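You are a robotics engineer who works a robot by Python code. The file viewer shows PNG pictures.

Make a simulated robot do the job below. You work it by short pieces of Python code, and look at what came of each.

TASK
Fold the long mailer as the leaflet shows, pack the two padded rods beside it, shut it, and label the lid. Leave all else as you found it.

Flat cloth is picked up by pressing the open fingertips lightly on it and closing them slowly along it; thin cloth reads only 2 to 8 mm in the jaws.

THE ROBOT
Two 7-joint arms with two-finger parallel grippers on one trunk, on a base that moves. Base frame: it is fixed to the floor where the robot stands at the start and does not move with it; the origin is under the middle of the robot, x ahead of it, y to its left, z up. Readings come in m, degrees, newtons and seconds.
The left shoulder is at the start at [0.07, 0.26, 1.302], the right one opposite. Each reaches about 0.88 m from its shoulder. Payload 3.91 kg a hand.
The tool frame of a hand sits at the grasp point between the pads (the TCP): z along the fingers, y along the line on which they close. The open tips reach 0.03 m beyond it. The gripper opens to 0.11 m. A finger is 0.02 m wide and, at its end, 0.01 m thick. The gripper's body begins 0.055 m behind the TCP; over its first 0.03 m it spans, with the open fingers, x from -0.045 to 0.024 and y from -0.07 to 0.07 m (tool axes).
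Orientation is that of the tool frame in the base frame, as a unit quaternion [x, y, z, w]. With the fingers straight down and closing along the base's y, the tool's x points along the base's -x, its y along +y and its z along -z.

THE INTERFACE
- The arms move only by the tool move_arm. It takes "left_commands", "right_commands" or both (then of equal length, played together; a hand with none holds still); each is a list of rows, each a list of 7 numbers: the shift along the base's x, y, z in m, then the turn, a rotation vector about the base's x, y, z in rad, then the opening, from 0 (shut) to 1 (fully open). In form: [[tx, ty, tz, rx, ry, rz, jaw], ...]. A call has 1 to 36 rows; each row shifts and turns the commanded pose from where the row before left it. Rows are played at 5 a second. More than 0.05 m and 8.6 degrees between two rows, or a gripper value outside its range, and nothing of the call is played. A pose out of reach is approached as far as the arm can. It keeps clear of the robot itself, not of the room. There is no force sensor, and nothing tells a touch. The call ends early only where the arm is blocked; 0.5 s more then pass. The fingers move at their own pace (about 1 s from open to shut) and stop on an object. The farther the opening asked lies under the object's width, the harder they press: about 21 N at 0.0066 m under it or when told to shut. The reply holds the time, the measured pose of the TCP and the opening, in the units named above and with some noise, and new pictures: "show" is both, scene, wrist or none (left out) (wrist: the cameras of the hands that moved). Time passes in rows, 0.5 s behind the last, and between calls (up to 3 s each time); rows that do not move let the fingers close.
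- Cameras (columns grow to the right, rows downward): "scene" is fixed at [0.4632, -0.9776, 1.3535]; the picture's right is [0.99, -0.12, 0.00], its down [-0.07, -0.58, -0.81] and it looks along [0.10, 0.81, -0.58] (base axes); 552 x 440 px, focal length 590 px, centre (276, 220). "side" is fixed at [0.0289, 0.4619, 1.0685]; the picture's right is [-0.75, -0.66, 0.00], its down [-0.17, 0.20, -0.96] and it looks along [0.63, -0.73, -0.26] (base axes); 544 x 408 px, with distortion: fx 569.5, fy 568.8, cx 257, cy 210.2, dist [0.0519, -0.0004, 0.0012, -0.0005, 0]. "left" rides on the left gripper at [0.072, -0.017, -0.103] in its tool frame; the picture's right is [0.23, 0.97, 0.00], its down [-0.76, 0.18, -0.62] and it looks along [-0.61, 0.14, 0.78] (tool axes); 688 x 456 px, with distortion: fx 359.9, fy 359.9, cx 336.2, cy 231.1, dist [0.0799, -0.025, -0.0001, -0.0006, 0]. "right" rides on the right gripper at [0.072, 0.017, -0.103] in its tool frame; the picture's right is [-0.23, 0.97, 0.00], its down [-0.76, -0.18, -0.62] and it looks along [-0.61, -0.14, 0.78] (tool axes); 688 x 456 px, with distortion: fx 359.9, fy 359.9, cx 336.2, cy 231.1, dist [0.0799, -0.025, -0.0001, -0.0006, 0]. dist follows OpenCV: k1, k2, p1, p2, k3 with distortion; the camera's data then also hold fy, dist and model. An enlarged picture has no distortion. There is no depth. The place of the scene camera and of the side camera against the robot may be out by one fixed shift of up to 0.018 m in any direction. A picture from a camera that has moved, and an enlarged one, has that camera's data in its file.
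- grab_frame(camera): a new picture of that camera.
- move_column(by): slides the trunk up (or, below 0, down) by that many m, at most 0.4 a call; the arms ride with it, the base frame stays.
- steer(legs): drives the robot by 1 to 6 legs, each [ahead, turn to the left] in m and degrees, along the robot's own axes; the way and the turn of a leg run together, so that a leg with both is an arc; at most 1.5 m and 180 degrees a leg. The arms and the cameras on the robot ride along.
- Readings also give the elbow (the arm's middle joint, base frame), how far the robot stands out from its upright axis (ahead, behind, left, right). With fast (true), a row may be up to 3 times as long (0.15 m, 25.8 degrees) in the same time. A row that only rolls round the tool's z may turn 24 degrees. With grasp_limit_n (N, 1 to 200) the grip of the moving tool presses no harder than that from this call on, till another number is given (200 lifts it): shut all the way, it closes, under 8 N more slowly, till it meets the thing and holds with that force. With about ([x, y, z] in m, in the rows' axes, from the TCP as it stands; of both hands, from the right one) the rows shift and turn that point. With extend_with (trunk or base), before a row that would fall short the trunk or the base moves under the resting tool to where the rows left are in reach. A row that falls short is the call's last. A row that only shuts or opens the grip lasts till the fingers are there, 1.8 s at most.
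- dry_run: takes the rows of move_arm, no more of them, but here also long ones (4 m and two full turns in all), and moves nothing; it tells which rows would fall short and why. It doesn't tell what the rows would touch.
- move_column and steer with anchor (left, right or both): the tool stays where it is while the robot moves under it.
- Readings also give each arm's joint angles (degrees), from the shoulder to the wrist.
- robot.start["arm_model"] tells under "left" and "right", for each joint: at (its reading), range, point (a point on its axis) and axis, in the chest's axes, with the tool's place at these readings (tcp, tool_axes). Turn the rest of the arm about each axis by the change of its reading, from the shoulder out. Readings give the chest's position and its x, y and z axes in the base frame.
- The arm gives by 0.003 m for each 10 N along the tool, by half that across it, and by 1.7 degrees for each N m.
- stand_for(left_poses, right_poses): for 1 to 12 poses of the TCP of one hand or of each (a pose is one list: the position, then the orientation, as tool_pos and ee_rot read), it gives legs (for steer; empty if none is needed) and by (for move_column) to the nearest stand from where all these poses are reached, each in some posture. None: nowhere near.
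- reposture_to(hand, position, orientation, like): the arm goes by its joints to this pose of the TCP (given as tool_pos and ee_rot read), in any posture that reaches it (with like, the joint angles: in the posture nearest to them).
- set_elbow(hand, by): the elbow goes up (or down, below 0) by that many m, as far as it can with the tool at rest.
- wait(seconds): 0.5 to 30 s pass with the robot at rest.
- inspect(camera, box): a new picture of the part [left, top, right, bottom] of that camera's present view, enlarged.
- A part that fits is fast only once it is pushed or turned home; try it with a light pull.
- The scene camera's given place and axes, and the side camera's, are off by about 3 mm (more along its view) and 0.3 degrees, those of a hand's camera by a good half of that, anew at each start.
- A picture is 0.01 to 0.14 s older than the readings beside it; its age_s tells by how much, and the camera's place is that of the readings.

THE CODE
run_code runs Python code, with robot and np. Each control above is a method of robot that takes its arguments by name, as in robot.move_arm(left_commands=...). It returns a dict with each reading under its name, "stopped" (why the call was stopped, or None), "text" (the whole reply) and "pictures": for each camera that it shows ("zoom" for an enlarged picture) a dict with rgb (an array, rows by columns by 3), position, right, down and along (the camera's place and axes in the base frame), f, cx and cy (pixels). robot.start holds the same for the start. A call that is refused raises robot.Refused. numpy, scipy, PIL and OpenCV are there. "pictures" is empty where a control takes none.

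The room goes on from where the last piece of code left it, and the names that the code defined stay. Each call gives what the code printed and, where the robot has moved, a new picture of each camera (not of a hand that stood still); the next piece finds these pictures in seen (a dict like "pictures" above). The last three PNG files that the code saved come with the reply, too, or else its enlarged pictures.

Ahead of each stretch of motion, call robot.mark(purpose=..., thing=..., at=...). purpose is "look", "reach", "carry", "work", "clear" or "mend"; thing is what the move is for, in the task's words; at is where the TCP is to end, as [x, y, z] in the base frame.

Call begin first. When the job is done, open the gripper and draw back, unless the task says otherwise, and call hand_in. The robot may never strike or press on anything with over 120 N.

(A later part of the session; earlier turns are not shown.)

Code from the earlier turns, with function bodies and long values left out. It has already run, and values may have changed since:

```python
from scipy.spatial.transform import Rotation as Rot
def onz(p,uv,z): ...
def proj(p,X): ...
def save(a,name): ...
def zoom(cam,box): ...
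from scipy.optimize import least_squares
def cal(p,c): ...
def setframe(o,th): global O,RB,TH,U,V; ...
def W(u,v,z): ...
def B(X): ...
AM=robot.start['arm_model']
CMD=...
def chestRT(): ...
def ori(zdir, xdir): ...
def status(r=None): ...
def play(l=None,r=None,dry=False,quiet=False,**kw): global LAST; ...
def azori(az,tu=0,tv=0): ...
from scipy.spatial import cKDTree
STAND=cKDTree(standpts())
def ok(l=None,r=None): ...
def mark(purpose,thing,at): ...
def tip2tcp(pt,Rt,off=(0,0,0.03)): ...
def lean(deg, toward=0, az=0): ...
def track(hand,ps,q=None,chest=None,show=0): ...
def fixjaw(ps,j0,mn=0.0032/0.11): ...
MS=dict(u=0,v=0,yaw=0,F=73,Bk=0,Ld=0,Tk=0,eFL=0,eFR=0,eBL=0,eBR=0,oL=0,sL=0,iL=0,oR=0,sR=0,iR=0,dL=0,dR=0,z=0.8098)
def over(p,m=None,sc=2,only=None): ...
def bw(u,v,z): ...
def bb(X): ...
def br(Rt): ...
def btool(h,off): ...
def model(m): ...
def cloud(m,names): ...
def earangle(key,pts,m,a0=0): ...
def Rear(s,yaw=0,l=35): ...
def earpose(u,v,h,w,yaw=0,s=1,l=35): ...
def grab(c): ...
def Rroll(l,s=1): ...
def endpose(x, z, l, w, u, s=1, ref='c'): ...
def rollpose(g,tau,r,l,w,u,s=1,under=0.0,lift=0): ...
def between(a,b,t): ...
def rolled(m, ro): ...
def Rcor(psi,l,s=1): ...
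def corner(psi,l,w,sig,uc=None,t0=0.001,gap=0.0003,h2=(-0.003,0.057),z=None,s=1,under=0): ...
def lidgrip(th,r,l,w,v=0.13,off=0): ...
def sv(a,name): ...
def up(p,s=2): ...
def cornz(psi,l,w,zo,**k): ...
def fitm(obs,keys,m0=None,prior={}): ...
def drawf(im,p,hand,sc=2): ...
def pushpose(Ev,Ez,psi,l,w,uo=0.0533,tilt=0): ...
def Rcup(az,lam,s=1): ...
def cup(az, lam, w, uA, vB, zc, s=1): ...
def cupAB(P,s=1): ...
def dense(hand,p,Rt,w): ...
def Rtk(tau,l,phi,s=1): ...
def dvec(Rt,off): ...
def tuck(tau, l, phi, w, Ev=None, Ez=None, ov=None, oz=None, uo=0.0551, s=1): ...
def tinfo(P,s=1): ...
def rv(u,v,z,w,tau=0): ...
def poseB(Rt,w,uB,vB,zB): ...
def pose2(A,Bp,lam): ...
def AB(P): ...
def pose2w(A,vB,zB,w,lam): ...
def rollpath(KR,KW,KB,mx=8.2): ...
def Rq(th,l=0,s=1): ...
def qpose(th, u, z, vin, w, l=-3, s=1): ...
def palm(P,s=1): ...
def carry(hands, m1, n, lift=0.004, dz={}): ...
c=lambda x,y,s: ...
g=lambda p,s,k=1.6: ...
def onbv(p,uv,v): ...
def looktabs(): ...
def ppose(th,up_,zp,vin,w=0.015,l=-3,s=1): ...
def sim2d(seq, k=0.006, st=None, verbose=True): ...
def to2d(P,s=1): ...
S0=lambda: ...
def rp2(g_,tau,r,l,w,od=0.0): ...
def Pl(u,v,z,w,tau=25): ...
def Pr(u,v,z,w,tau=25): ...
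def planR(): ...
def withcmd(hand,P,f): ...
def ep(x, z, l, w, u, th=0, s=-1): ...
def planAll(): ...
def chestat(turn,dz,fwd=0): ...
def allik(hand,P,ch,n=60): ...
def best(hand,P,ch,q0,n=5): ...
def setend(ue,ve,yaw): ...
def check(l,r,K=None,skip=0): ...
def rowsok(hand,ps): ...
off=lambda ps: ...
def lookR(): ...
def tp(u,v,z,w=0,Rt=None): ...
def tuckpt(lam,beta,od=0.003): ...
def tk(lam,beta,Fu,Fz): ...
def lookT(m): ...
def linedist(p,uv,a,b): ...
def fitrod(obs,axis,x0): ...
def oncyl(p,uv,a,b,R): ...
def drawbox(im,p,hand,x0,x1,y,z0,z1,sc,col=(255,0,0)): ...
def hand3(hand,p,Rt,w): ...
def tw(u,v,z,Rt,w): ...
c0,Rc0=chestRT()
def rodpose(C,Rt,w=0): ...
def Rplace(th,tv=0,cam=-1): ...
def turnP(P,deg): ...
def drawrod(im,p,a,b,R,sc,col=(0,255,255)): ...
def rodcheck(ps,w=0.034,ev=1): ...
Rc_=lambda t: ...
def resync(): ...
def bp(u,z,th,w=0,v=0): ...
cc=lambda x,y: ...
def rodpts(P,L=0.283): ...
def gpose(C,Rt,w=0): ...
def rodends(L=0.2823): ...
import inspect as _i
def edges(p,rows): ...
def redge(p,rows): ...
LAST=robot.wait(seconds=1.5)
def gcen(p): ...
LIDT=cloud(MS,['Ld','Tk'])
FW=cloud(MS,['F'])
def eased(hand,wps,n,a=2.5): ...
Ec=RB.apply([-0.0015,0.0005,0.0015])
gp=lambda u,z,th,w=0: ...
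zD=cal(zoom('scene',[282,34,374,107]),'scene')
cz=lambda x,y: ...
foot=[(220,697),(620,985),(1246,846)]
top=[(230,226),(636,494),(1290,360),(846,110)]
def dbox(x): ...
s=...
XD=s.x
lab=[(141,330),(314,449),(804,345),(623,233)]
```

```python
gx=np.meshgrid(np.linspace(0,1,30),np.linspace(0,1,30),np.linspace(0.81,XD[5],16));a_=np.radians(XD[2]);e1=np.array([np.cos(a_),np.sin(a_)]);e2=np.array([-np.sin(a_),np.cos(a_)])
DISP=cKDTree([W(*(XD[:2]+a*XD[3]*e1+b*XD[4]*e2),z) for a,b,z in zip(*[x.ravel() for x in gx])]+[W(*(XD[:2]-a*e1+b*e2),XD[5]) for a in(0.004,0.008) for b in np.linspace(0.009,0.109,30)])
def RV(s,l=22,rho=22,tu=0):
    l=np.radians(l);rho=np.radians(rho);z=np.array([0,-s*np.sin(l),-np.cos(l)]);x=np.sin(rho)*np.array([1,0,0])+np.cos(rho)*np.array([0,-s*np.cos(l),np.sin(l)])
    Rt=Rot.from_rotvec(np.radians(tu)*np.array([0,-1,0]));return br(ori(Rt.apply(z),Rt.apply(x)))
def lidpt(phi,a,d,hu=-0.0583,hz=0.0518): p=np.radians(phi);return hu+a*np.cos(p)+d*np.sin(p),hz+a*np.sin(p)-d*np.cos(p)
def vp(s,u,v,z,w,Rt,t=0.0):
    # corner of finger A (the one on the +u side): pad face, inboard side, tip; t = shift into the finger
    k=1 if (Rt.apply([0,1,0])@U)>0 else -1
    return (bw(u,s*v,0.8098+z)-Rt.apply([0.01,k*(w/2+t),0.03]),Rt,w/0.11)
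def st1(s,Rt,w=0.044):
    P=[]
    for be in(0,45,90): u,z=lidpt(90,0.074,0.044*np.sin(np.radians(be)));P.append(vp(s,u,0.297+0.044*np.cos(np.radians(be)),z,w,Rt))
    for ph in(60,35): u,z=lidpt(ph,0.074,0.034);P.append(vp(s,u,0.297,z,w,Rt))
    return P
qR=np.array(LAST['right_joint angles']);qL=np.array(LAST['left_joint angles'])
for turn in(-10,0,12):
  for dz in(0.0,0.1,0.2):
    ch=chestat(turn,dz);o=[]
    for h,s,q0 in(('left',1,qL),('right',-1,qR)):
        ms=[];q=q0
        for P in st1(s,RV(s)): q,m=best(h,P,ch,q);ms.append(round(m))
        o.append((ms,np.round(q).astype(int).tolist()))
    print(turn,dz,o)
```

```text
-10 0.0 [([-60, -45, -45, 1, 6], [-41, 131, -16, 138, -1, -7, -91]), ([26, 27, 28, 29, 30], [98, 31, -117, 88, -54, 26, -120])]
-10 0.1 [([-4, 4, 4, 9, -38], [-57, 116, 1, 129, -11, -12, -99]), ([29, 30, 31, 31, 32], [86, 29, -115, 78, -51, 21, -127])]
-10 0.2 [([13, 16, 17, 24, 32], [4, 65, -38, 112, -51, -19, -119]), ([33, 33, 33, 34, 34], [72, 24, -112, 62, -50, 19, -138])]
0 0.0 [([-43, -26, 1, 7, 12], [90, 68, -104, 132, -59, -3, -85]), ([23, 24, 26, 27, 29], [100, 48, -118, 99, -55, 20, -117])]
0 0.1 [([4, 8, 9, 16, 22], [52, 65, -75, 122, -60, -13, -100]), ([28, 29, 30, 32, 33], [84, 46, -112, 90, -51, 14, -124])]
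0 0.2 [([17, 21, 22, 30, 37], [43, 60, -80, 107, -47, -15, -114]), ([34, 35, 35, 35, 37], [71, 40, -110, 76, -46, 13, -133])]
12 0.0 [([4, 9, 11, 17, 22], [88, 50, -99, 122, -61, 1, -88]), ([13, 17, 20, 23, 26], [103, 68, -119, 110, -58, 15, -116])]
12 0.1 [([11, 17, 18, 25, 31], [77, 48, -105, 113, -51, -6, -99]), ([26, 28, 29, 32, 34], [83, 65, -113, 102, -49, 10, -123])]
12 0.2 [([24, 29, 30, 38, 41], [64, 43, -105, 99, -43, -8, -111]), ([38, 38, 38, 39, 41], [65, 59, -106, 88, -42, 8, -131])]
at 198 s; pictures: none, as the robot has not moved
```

```python
def RL(az,pit,cam=1):
    # fingers at azimuth az (table), pitched down; closing axis upright; camera on the left (cam=1) or right
    a=np.radians(az);p=np.radians(pit);return ori([np.cos(a)*np.cos(p),np.sin(a)*np.cos(p),-np.sin(p)],[-np.sin(a)*cam,np.cos(a)*cam,0])
rs=np.random.RandomState(1)
def bestr(h,P,ch,q0,n=6):
    lo,hi=np.array(AM[h]['range']).T;r=[best(h,P,ch,q0)]
    for k in range(n): r.append(best(h,P,ch,np.clip(q0+rs.randn(7)*[30,20,40,20,30,50,80],lo+5,hi-5)))
    q,m=max(r,key=lambda x:x[1]);return round(m),np.round(q).astype(int).tolist()
for turn,dz in((0,0.1),(0,0.2),(12,0.1),(12,0.2)):
    ch=chestat(turn,dz);print('==',turn,dz)
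    print(' back L',bestr('left',tp(-0.033,0.02,0.071,0,RV(1,30,22)),ch,qL,1),' push R',[bestr('right',tp(u,-0.02,z,0,RV(-1,25,0)),ch,qR,1) for u,z in((0.07,0.11),(0.046,0.06))])
    for h,q0 in(('left',qL),('right',qR)):
      for cam in(1,-1):
        print(' ',h,cam,'pick',bestr(h,tw(0.176,0.368,0.8835,RL(8,15,cam),0),ch,q0),'place',bestr(h,tp(-0.025,0.018,0.068,0,RL(-0.75,25,cam)),ch,q0))
```

```text
== 0 0.1
 back L (28, [64, 27, -91, 116, -55, -28, -73])  push R [(36, [88, 13, -111, 87, -47, 10, -116]), (37, [80, 14, -109, 87, -47, 4, -120])]
  left 1 pick (28, [17, 6, -40, 81, 56, -29, -82]) place (9, [-11, -14, -58, 102, 75, -15, -114])
  left -1 pick (21, [73, 14, -126, 83, -49, -87, -89]) place (9, [-11, -14, -58, 102, 74, -14, 66])
  right 1 pick (-15, [49, -22, -103, 36, 27, -35, 162]) place (22, [-7, -1, -63, 110, 60, -30, 69])
  right -1 pick (-30, [49, -21, -103, 35, 29, -36, -18]) place (23, [-6, 0, -64, 110, 61, -30, -110])
== 0 0.2
 back L (42, [53, 26, -94, 102, -41, -28, -93])  push R [(34, [72, 11, -103, 73, -50, 5, -132]), (34, [64, 12, -100, 71, -50, 0, -137])]
  left 1 pick (28, [22, 6, -54, 54, 56, -22, -55]) place (12, [-7, -11, -59, 80, 71, -12, -90])
  left -1 pick (14, [56, 13, -133, 61, 33, -76, -157]) place (5, [50, -4, -132, 89, -2, -110, -130])
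  right 1 pick (-58, [44, -22, -108, 26, 23, -26, 170]) place (27, [-1, 4, -71, 90, 57, -23, 95])
  right -1 pick (-61, [45, -22, -113, 24, 26, -28, -7]) place (27, [-1, 4, -71, 90, 57, -23, -86])
== 12 0.1
 back L (36, [73, 13, -102, 105, -48, -19, -76])  push R [(37, [87, 30, -110, 101, -46, 3, -111]), (39, [79, 31, -108, 101, -45, -4, -115])]
  left 1 pick (27, [33, 4, -71, 66, 57, -39, -60]) place (8, [-5, -15, -68, 95, 75, -20, -110])
  left -1 pick (17, [69, 7, -130, 74, 16, -78, -153]) place (2, [58, -10, -127, 101, 0, -113, -144])
  right 1 pick (14, [49, -9, -102, 48, 38, -47, 158]) place (-15, [70, 1, -145, 119, 5, -113, -130])
  right -1 pick (14, [54, -9, -110, 50, 33, -52, -11]) place (23, [-15, 0, -54, 117, 61, -25, -114])
== 12 0.2
 back L (36, [54, 13, -92, 90, -47, -23, -99])  push R [(40, [73, 28, -107, 89, -43, -1, -123]), (42, [66, 28, -105, 87, -41, -5, -128])]
  left 1 pick (23, [48, 0, -121, 42, 35, -58, 7]) place (11, [0, -12, -75, 71, 73, -20, -83])
  left -1 pick (16, [54, 0, -131, 46, 23, -65, -155]) place (11, [0, -12, -74, 71, 72, -20, 97])
  right 1 pick (-16, [52, -20, -146, 24, 7, -46, -137]) place (20, [-19, -3, -41, 98, 42, -12, 82])
  right -1 pick (-12, [48, -22, -139, 16, 12, -41, 34]) place (27, [-11, 4, -57, 96, 57, -17, -91])
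at 198 s; pictures: none, as the robot has not moved
```

```python
ALL=cloud(MS,['F','Bk','Ld','Tk','e','o','s','i','d'])
op=[gp(0.0115,0.0205,8,0.040)]*2
out=[gp(0.013,0.045,10,0.040),gp(0.022,0.072,11,0.040),gp(0.042,0.095,11,0.040)]
seq=op[:1]+out+[(out[-1][0]+[0,0,z],)+out[-1][1:] for z in(0.04,0.08,0.12,0.16)];seq+=[turnP(seq[-1],a) for a in(8,16,25.2)]
for P in seq:
    H=hand3('left',P[0]+Ec,P[1],0.04);print(np.round(bb(P[0]+P[1].apply([0,0,0.03]))-[0,0,0.8098],3),'lid %.3f front %.3f stand %.3f'%tuple(K.query(H)[0].min() for K in(LIDT,FW,STAND)))
Pr_=turnP((CMD['right'][0]+[0,0,0.16],CMD['right'][1],0),25.2);print(bb(Pr_[0]+Pr_[1].apply([0,0,0.03]))-[0,0,0.8098])
ok(op+out)
```

```text
[ 0.013 -0.     0.021] lid 0.020 front 0.002 stand 0.184
[ 0.015 -0.     0.045] lid 0.014 front 0.009 stand 0.176
[ 0.024 -0.     0.072] lid 0.019 front 0.016 stand 0.167
[ 0.044 -0.     0.095] lid 0.035 front 0.040 stand 0.146
[ 0.044 -0.     0.135] lid 0.045 front 0.079 stand 0.144
[ 0.044 -0.     0.175] lid 0.044 front 0.119 stand 0.147
[ 0.044 -0.     0.215] lid 0.057 front 0.159 stand 0.152
[ 0.044 -0.     0.255] lid 0.086 front 0.198 stand 0.164
[0.051 0.068 0.255] lid 0.089 front 0.199 stand 0.193
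[0.049 0.136 0.255] lid 0.088 front 0.199 stand 0.229
[0.035 0.213 0.255] lid 0.081 front 0.198 stand 0.294
[-0.0658 -0.4075  0.2938]
5 rows: every row is in reach
at 198 s; pictures: scene, side
```

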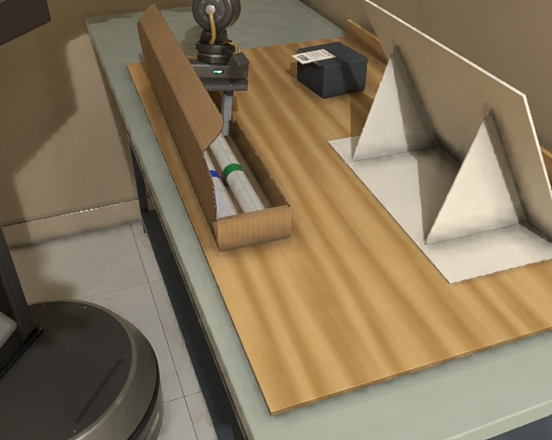

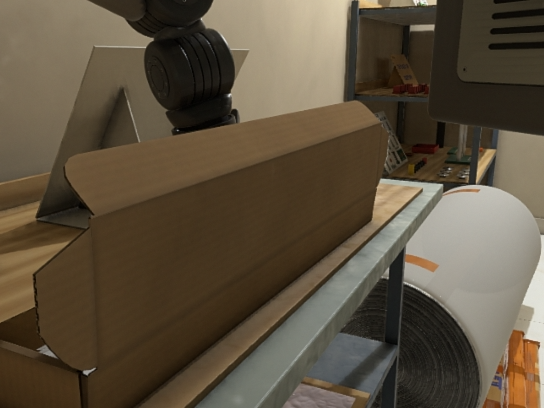

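```python
mark('clear','green padded rod',out[-1][0]);play(op+out)
zs=cal(zoom('scene',[150,40,390,231]),'scene');save(over(zs,MS,2,['F','oR','oL','Tk','dR']),'a.png')
```

```text
left box [-0.0397  0.1946  0.9355] err(mm,box) [-2.4  0.5  1.6] rot [-0.  -0.1  0.3] w 0.04 q [104.0, 43.8, -112.9, 122.8, -60.0, 7.1, -64.0] elb [0.0673 0.4591 1.261 ]
right box [-0.4121 -0.3398  0.9686] err(mm,box) [ 0.2 -0.4 -0.2] rot [ 0.1 -0.1  0.2] w 0.0001 q [112.1, 63.8, -124.1, 92.6, -64.8, 40.4, -70.3] elb [-0.6831 -0.3381  1.2562]
t 199.9 stopped None chest [0.0004, 0.0005, 1.2003]
at 200 s; pictures: scene, left, side, a.png
```

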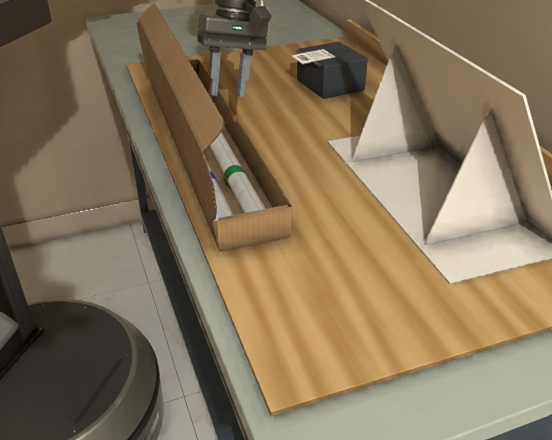

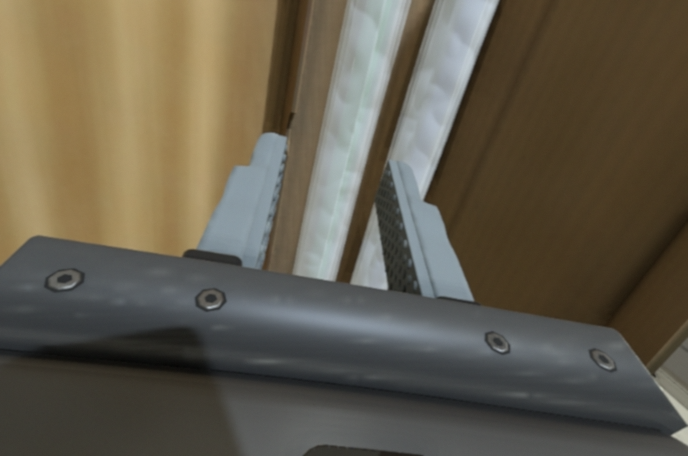

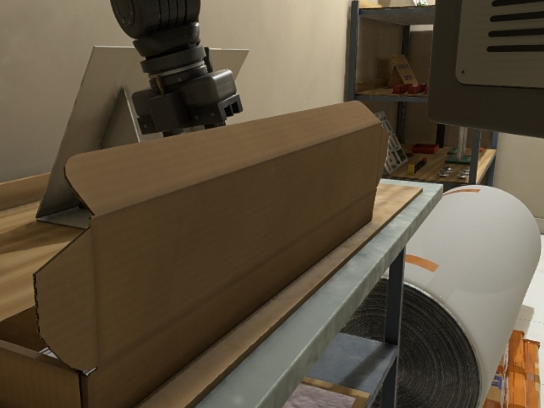

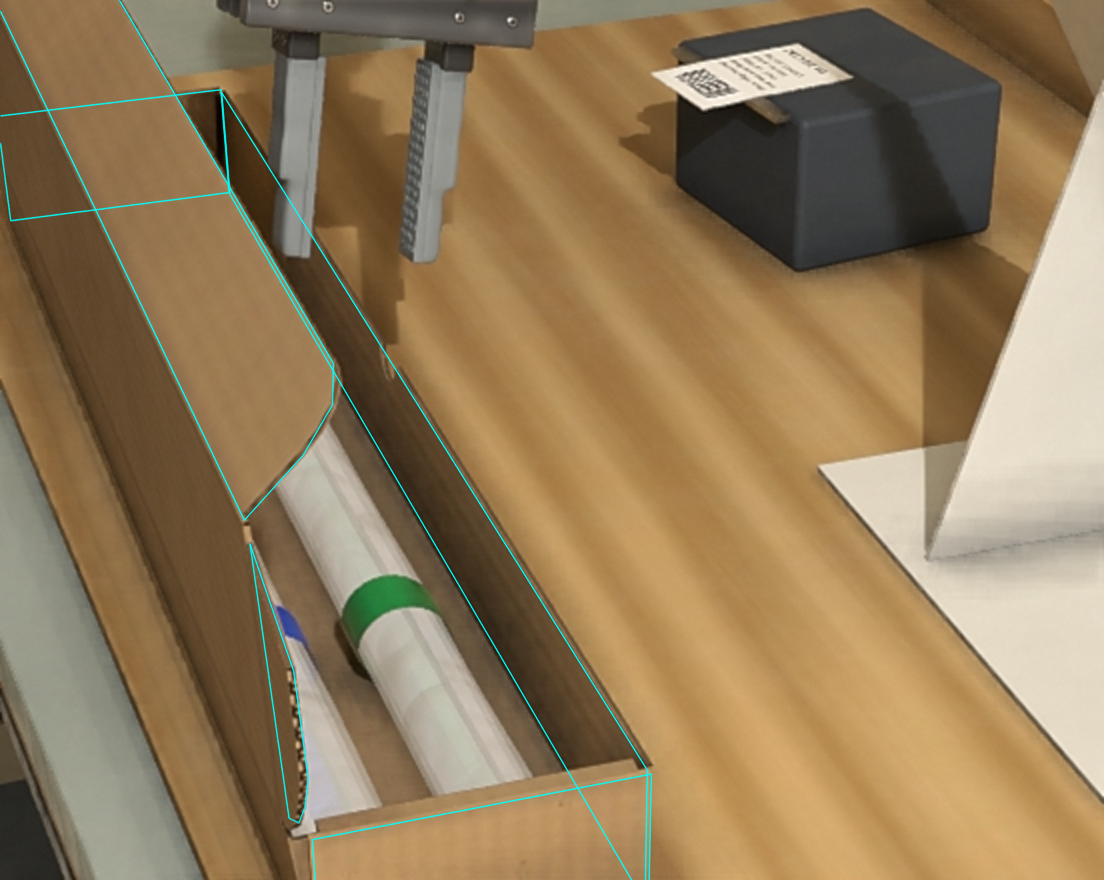

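```python
mark('reach','dust flaps of the mailer',vp(1,-0.062,0.36,0.126,0.044,RV(1))[0])
LAST=robot.move_column(by=0.16);print(LAST['stopped'])
LAST=robot.steer(legs=[[0,25.0]]);resync();status();print(chestRT()[1].as_euler('xyz',degrees=True));print(btool('left',[0,0,0.03])-[0,0,0.8098],btool('right',[0,0,0.03])-[0,0,0.8098])
```

```text
None
left box [-0.0483  0.4065  1.0959] err(mm,box) [0. 0. 0.] rot [0. 0. 0.] w 0.04 q [104.4, 43.7, -113.4, 122.8, -59.6, 7.2, -64.0] elb [-0.0607  0.6942  1.4226]
right box [-0.1593 -0.2345  1.1286] err(mm,box) [0. 0. 0.] rot [0. 0. 0.] w 0.0001 q [112.1, 63.8, -124.0, 92.7, -64.9, 40.4, -70.2] elb [-0.4052 -0.3466  1.4139]
t 204.5 stopped None chest [0.0001, -0.0014, 1.36]
[0.0802 0.0056 0.1146]
[0.0328 0.2104 0.2571] [-0.067  -0.4087  0.2936]
at 205 s; pictures: scene, right, left, side
```

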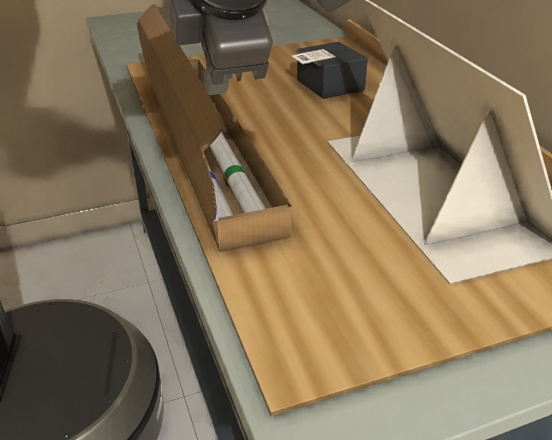

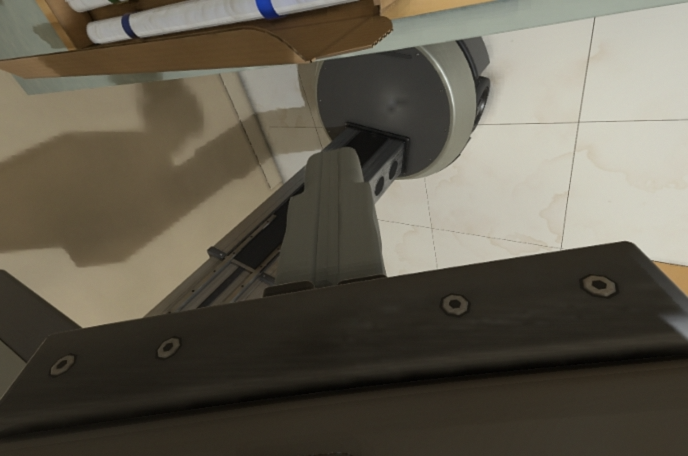

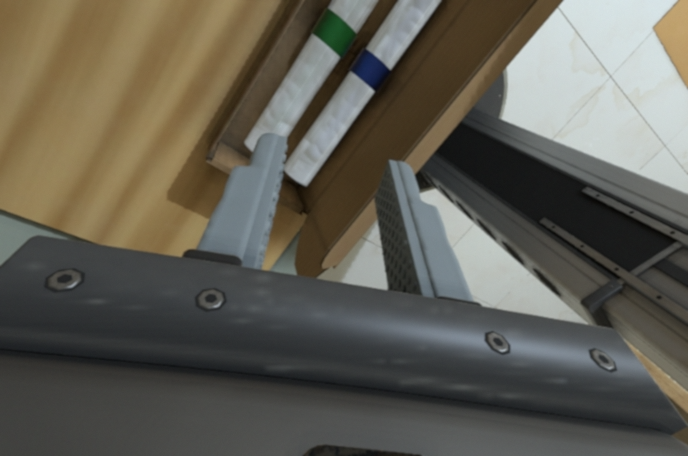

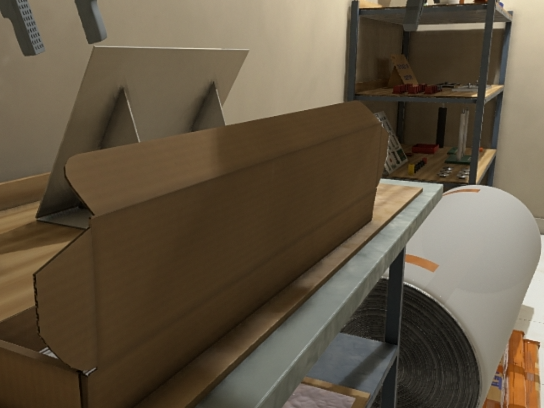

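```python
WV=0.044;RVL=RV(1);RVR=RV(-1);ZA=0.126;UA=-0.0665
l=eased('left',[vp(1,-0.005,0.31,0.235,WV,between(CMD['left'][1],RVL,0.45)),vp(1,-0.052,0.362,0.18,WV,between(CMD['left'][1],RVL,0.85)),vp(1,UA,0.354,ZA,WV,RVL)],11,1.5)
r=eased('right',[vp(-1,UA,0.372,0.18,WV,between(CMD['right'][1],RVR,0.72)),vp(-1,UA,0.354,ZA,WV,RVR)],11,1.5)
l=fixjaw(l,CMD['left'][2]);l[-1]=(l[-1][0],l[-1][1],WV/0.11);r=fixjaw(r,0);r[-1]=(r[-1][0],r[-1][1],WV/0.11)
print([round(x[2]*110,1) for x in l],[round(x[2]*110,1) for x in r])
check(l,r);print(rowsok('left',l),rowsok('right',r));print(track('left',l,show=5)[:3],track('right',r,show=5)[:3]);ok(l,r)
```

```text
[40.0, 40.0, 40.0, 40.0, 44.0, 44.0, 44.0, 44.0, 44.0, 44.0, 44.0] [0, 8.4, 14.8, 21.1, 27.3, 33.8, 40.0, 44.0, 44.0, 44.0, 44.0]
1 L [0.028 0.219 0.257] box 0.078 stand 0.30 | R [-0.069 -0.406  0.29 ] box 0.160 stand 0.26 | hands 0.590
2 L [0.014 0.245 0.255] box 0.071 stand 0.33 | R [-0.074 -0.399  0.277] box 0.146 stand 0.26 | hands 0.605
3 L [-0.     0.269  0.25 ] box 0.064 stand 0.36 | R [-0.078 -0.392  0.262] box 0.132 stand 0.26 | hands 0.620
4 L [-0.015  0.29   0.244] box 0.060 stand 0.38 | R [-0.082 -0.386  0.247] box 0.117 stand 0.26 | hands 0.634
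5 L [-0.029  0.31   0.236] box 0.060 stand 0.41 | R [-0.085 -0.38   0.23 ] box 0.103 stand 0.26 | hands 0.647
6 L [-0.045  0.331  0.225] box 0.060 stand 0.43 | R [-0.087 -0.374  0.213] box 0.085 stand 0.26 | hands 0.663
7 L [-0.06   0.35   0.207] box 0.065 stand 0.46 | R [-0.089 -0.369  0.195] box 0.067 stand 0.26 | hands 0.677
8 L [-0.073  0.362  0.187] box 0.057 stand 0.47 | R [-0.09  -0.364  0.176] box 0.049 stand 0.27 | hands 0.680
9 L [-0.082  0.363  0.163] box 0.036 stand 0.48 | R [-0.091 -0.36   0.155] box 0.029 stand 0.27 | hands 0.670
10 L [-0.089  0.358  0.136] box 0.017 stand 0.48 | R [-0.091 -0.356  0.133] box 0.016 stand 0.28 | hands 0.655
11 L [-0.091  0.355  0.126] box 0.014 stand 0.48 | R [-0.091 -0.355  0.126] box 0.014 stand 0.28 | hands 0.648
(np.float64(0.031), np.float64(1.4)) (np.float64(0.0223), np.float64(7.2))
1 [ 105.   45. -114.  124.  -60.    6.  -64.] 0.0 elb [-0.07  0.7   1.42] stand 0.297
6 [ 103.   72. -119.  139.  -58.   -3.  -82.] 0.0 elb [-0.18  0.83  1.38] stand 0.427
11 [  84.   78. -128.  134.  -36.  -17. -107.] 0.0 elb [-0.22  0.85  1.33] stand 0.473
1 [ 112.   64. -124.   94.  -64.   40.  -72.] 0.0001 elb [-0.41 -0.35  1.41] stand 0.258
6 [ 105.   62. -128.  102.  -53.   26.  -99.] 0.0 elb [-0.39 -0.35  1.39] stand 0.263
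11 [  95.   57. -133.  103.  -41.   14. -126.] 0.0001 elb [-0.36 -0.34  1.36] stand 0.277
(np.float64(1.446763206130194e-05), np.float64(5.033982454475989), np.float64(7.547100759230823)) (np.float64(7.539245530403197e-05), np.float64(14.477451672822298), np.float64(6.585989833061873))
11 rows: every row is in reach
at 205 s; pictures: scene, side
```

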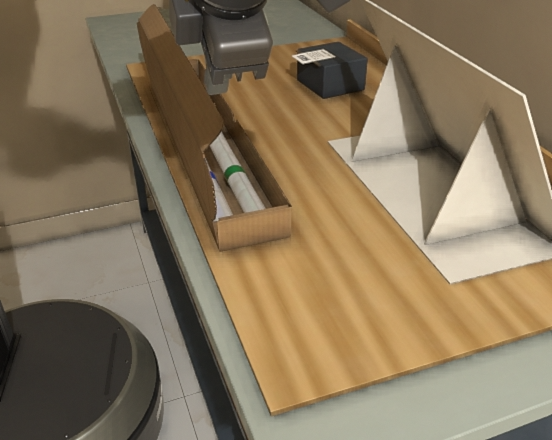

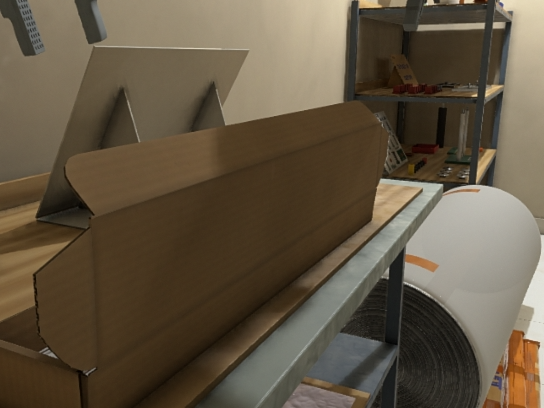

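```python
ps_=grab('scene');wl=[B(onz(ps_,uv,0)) for uv in((3,249),(135,222))];print(wl)
if min(w_[1] for w_ in wl)>1.05:
    play(l,r)
    pl=grab('left');pr=grab('right')
    save(np.hstack([drawf(over(pl,MS,1.2,['dL','Ld','Tk','oL']),pl,'left',1.2),drawf(over(pr,MS,1.2,['dR','Ld','Tk','oR']),pr,'right',1.2)]),'a.png')
    zc=cal(zoom('side',[0,170,280,380]),'side');zs=cal(zoom('scene',[150,110,300,230]),'scene')
    save(np.hstack([drawf(over(zc,MS,1.5,['dL','Ld','Tk','oL']),zc,'left',1.5)[:610],drawf(over(zs,MS,1.5,['dR','Ld','Tk','oR']),zs,'right',1.5)[:610]]),'b.png')
```

```text
[array([-0.6681,  1.1467,  0.    ]), array([-0.1905,  1.1554,  0.    ])]
left box [-0.1706  0.5563  0.9619] err(mm,box) [ 2.  -0.6 -1.3] rot [-0.3  0.   0. ] w 0.0437 q [81.5, 78.3, -123.9, 133.8, -38.2, -16.4, -106.4] elb [-0.2228  0.8569  1.3248]
right box [-0.1834 -0.1737  0.9629] err(mm,box) [-1.2  1.7 -0.3] rot [-0.1 -0.1 -0.2] w 0.0441 q [90.0, 59.8, -122.7, 103.0, -47.1, 12.0, -128.0] elb [-0.3746 -0.3404  1.3386]
t 207.2 stopped None chest [0.0005, -0.0007, 1.3576]
at 207 s; pictures: scene, right, left, side, a.png, b.png
```

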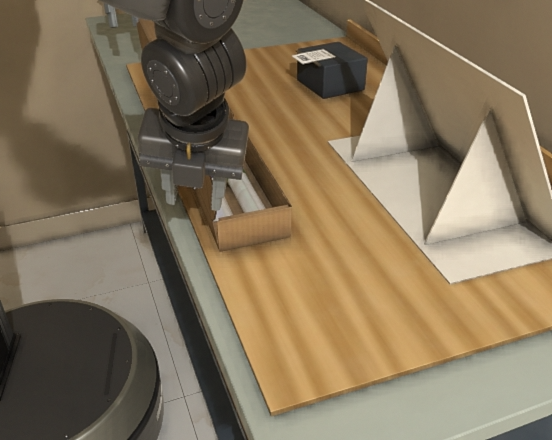

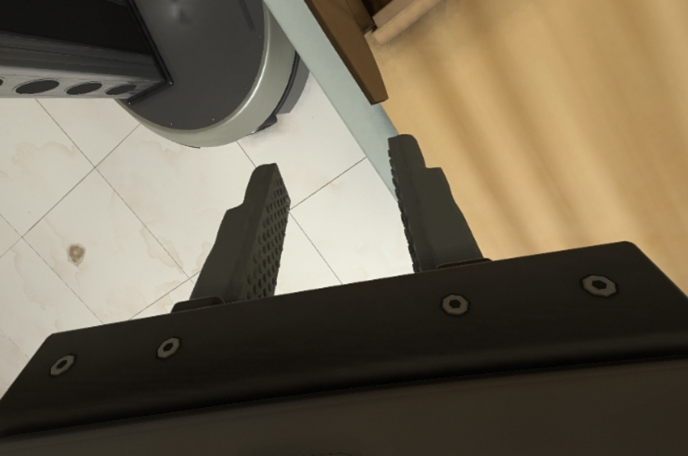

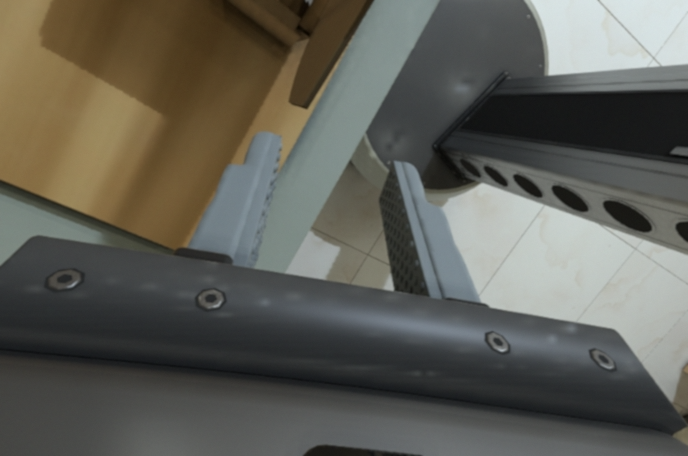

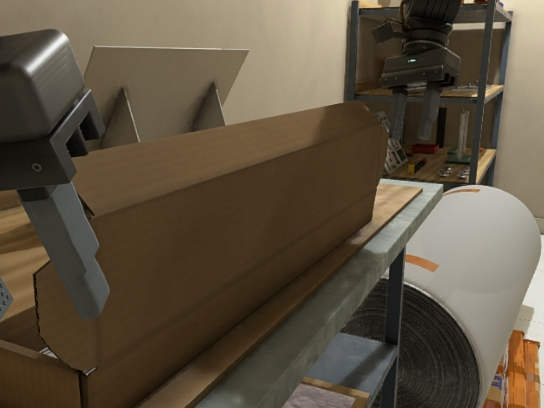

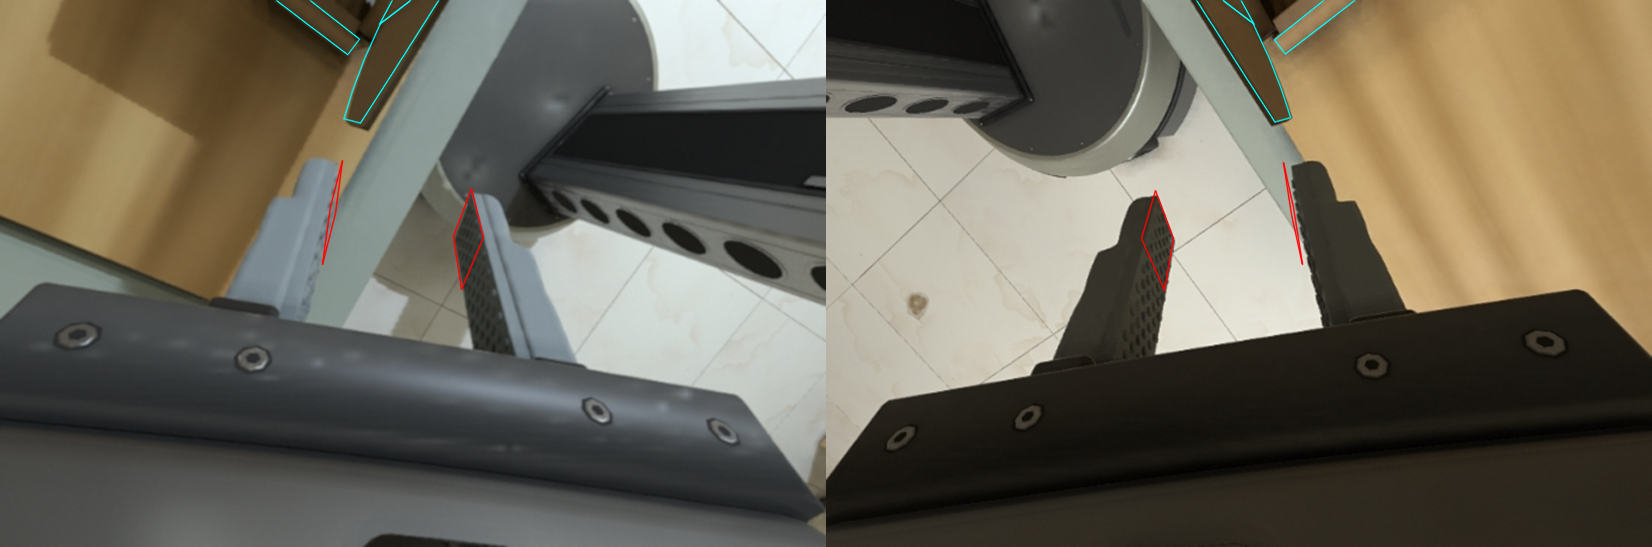

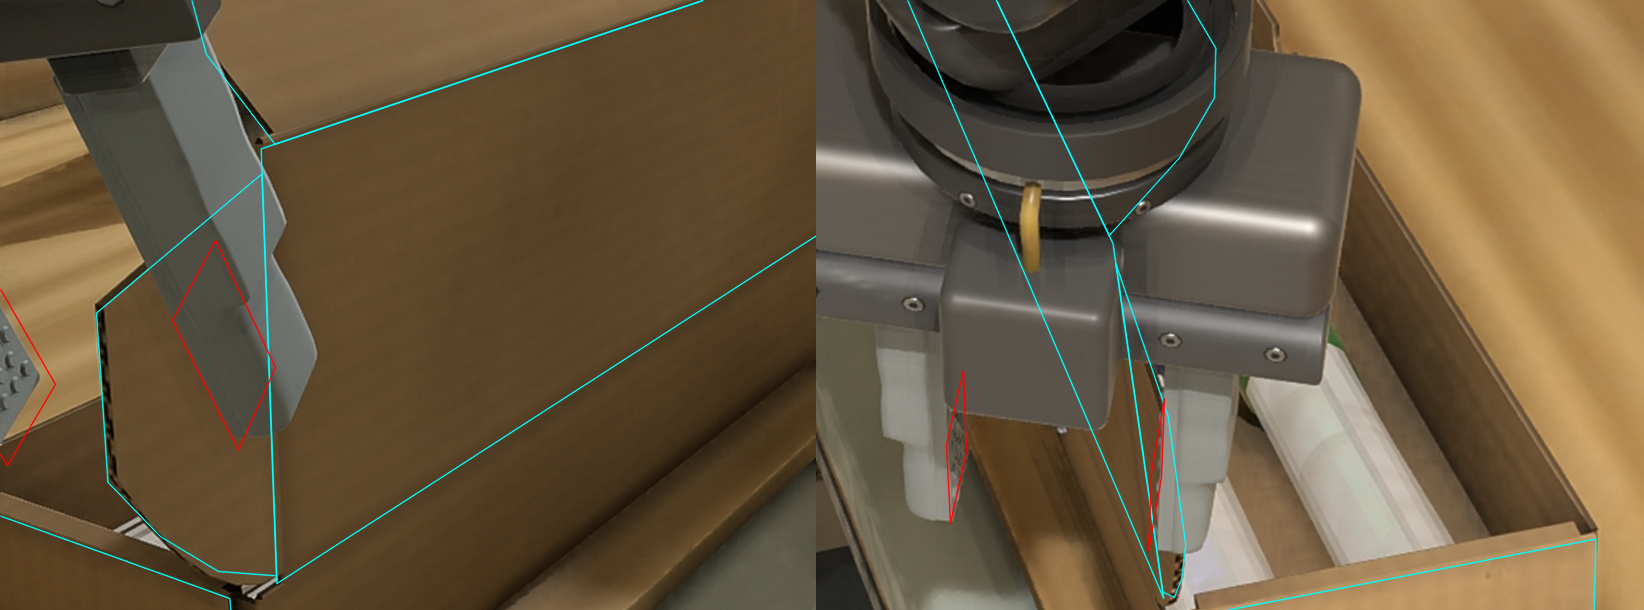

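```python
EL=RB.apply([0.0015,-0.0004,-0.001]);ER=RB.apply([-0.0015,0.0008,-0.0006]);U0=-0.0625
def both(u,v,z,t=0.0,w=None):
    w=w or WV;a=vp(1,u,v,z,w,RVL,t);b=vp(-1,u,v,z,w,RVR,t);return (a[0]-EL,)+a[1:],(b[0]-ER,)+b[1:]
def corner(h):
    R=Rot.from_quat(LAST[h+'_ee_rot']);k=1 if (R.apply([0,1,0])@U)>0 else -1;w=LAST[h+'_gripper_width']
    return np.round(btool(h,[0.01,k*w/2,0.03])-[0,0,0.8098],4),np.round(btool(h,[0.01,-k*w/2,0.03])-[0,0,0.8098],4)
def shots(names=['d','Ld','Tk','o']):
    global pl,pr,zc,zs
    pl=grab('left');pr=grab('right')
    save(np.hstack([drawf(over(dict(pl,rgb=g(pl,1,1.5).astype(np.uint8)),MS,1.2,names),pl,'left',1.2),drawf(over(dict(pr,rgb=g(pr,1,1.5).astype(np.uint8)),MS,1.2,names),pr,'right',1.2)]),'a.png')
    zc=cal(zoom('side',[0,170,300,395]),'side');zs=cal(zoom('scene',[150,110,320,246]),'scene')
    save(np.hstack([over(zc,MS,1.5,names)[:610],over(zs,MS,1.5,names)[:610]]),'b.png')
S=[both(U0+du,v,ZA,0.0045) for du,v in((0,0.344),(0,0.339),(0.003,0.3365),(0.010,0.3345),(0.020,0.3305))]
l=[x[0] for x in S];r=[x[1] for x in S]
if ok(l,r):
    mark('work','dust flaps of the mailer',vp(1,-0.024,0.297,ZA,WV,RVL)[0]);play(l,r);print(corner('left'),corner('right'));shots()
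```

```text
5 rows: every row is in reach
left box [-0.1521  0.534   0.9646] err(mm,box) [ 2.6  1.9 -0.3] rot [ 0.4 -0.   0.4] w 0.0444 q [81.9, 73.3, -122.0, 133.2, -39.7, -17.4, -100.7] elb [-0.1929  0.8363  1.324 ]
right box [-0.1607 -0.1521  0.9657] err(mm,box) [-0.1 -0.7  1.2] rot [-0.7  0.  -0.8] w 0.0444 q [89.4, 56.0, -120.9, 102.5, -47.3, 11.0, -123.9] elb [-0.3449 -0.3306  1.3399]
t 208.7 stopped None chest [0.0009, 0.0001, 1.3571]
(array([-0.0454,  0.3317,  0.1273]), array([-0.0864,  0.316 ,  0.1334])) (array([-0.0449, -0.3311,  0.1283]), array([-0.0859, -0.3151,  0.1344]))
at 209 s; pictures: scene, right, left, side, a.png, b.png
```

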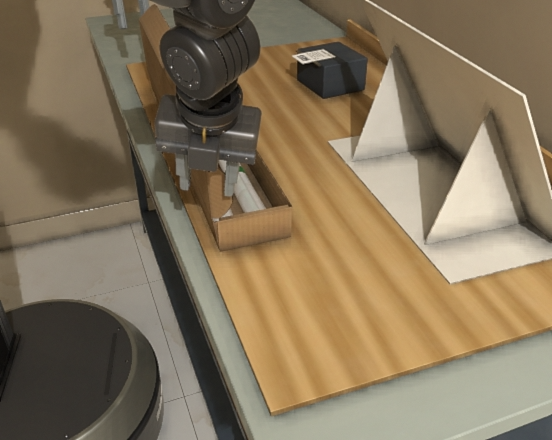

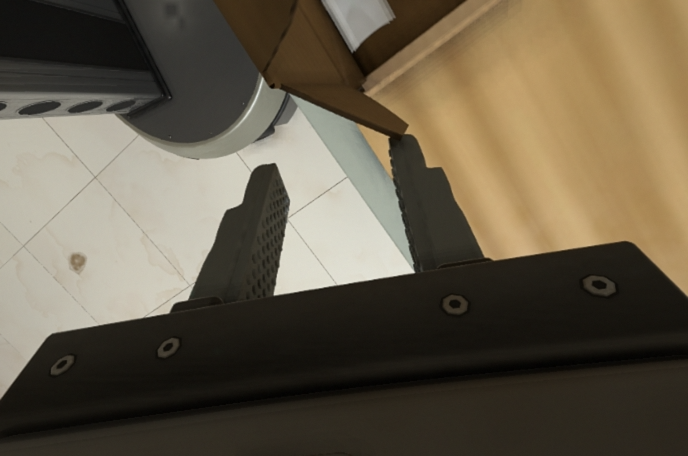

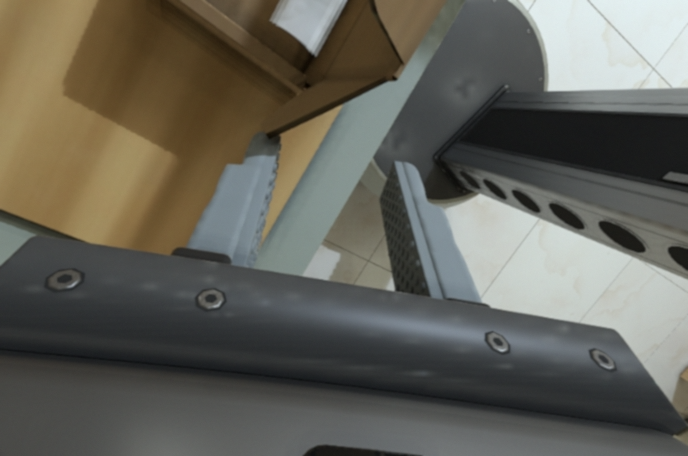

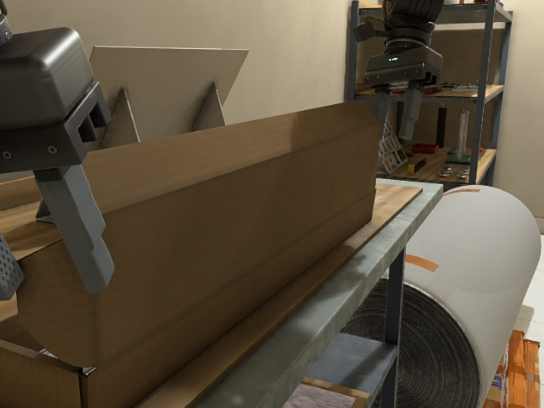

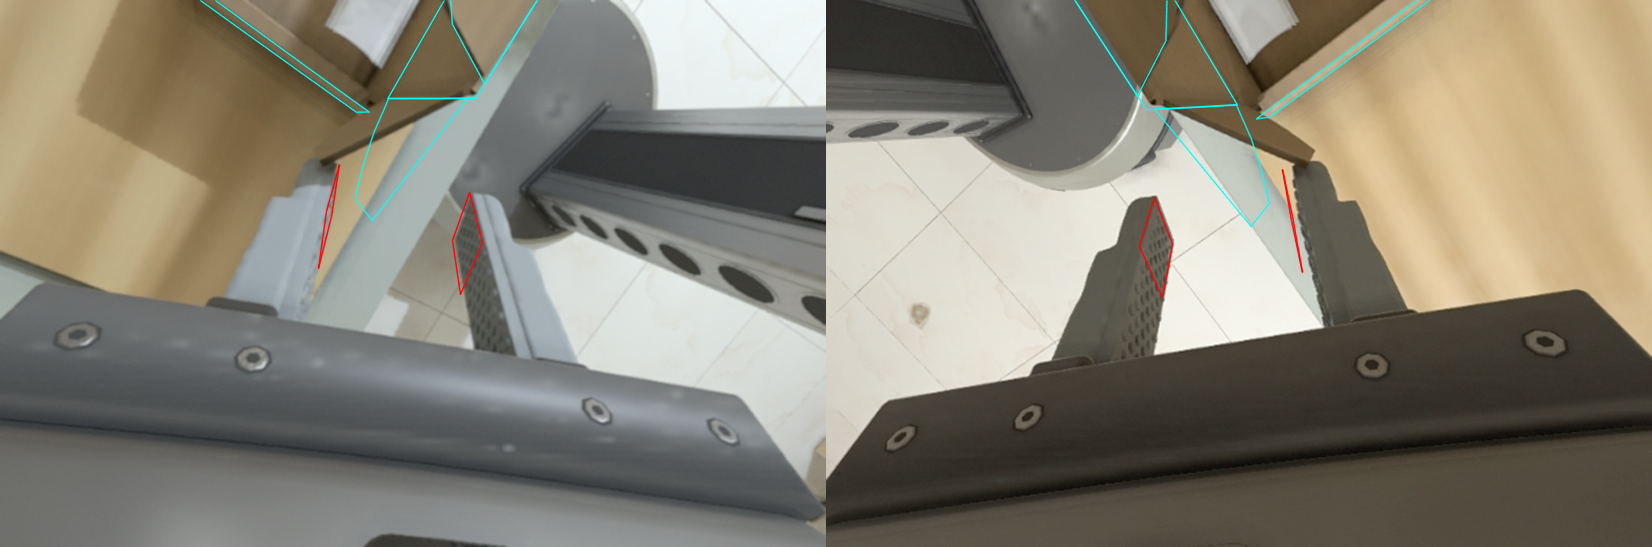

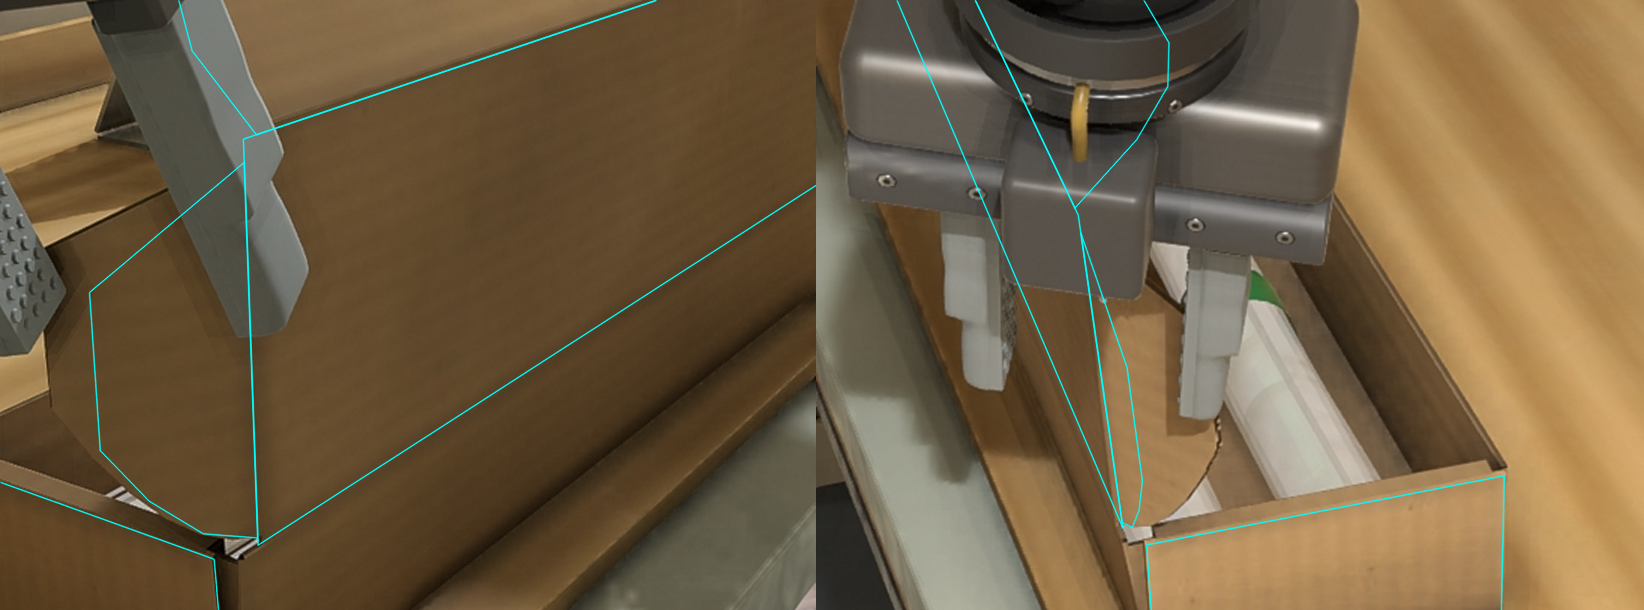

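```python
S=[both(U0+du,v,ZA,0.0045) for du,v in((0.030,0.3235),(0.0375,0.313),(0.0405,0.303),(0.0405,0.2955))]
l=[x[0] for x in S];r=[x[1] for x in S]
if ok(l,r):
    play(l,r);print(corner('left'),corner('right'));MS.update(dL=90,dR=90);shots()
```

```text
4 rows: every row is in reach
left box [-0.1325  0.5001  0.9643] err(mm,box) [ 2.1  3.3 -0.6] rot [0.6 0.  0.5] w 0.0447 q [81.4, 65.4, -120.9, 130.7, -39.6, -18.5, -94.7] elb [-0.1514  0.8056  1.3192]
right box [-0.1391 -0.1184  0.9642] err(mm,box) [ 0.5 -1.8 -0.3] rot [-0.7 -0.1 -1.1] w 0.0449 q [87.5, 50.9, -119.1, 101.9, -46.8, 9.1, -119.5] elb [-0.3195 -0.3138  1.336 ]
t 210.2 stopped None chest [0.001, 0.0002, 1.3626]
(array([-0.0252,  0.2983,  0.1269]), array([-0.0665,  0.2823,  0.133 ])) (array([-0.0234, -0.2974,  0.1268]), array([-0.0648, -0.281 ,  0.1328]))
at 210 s; pictures: scene, right, left, side, a.png, b.png
```

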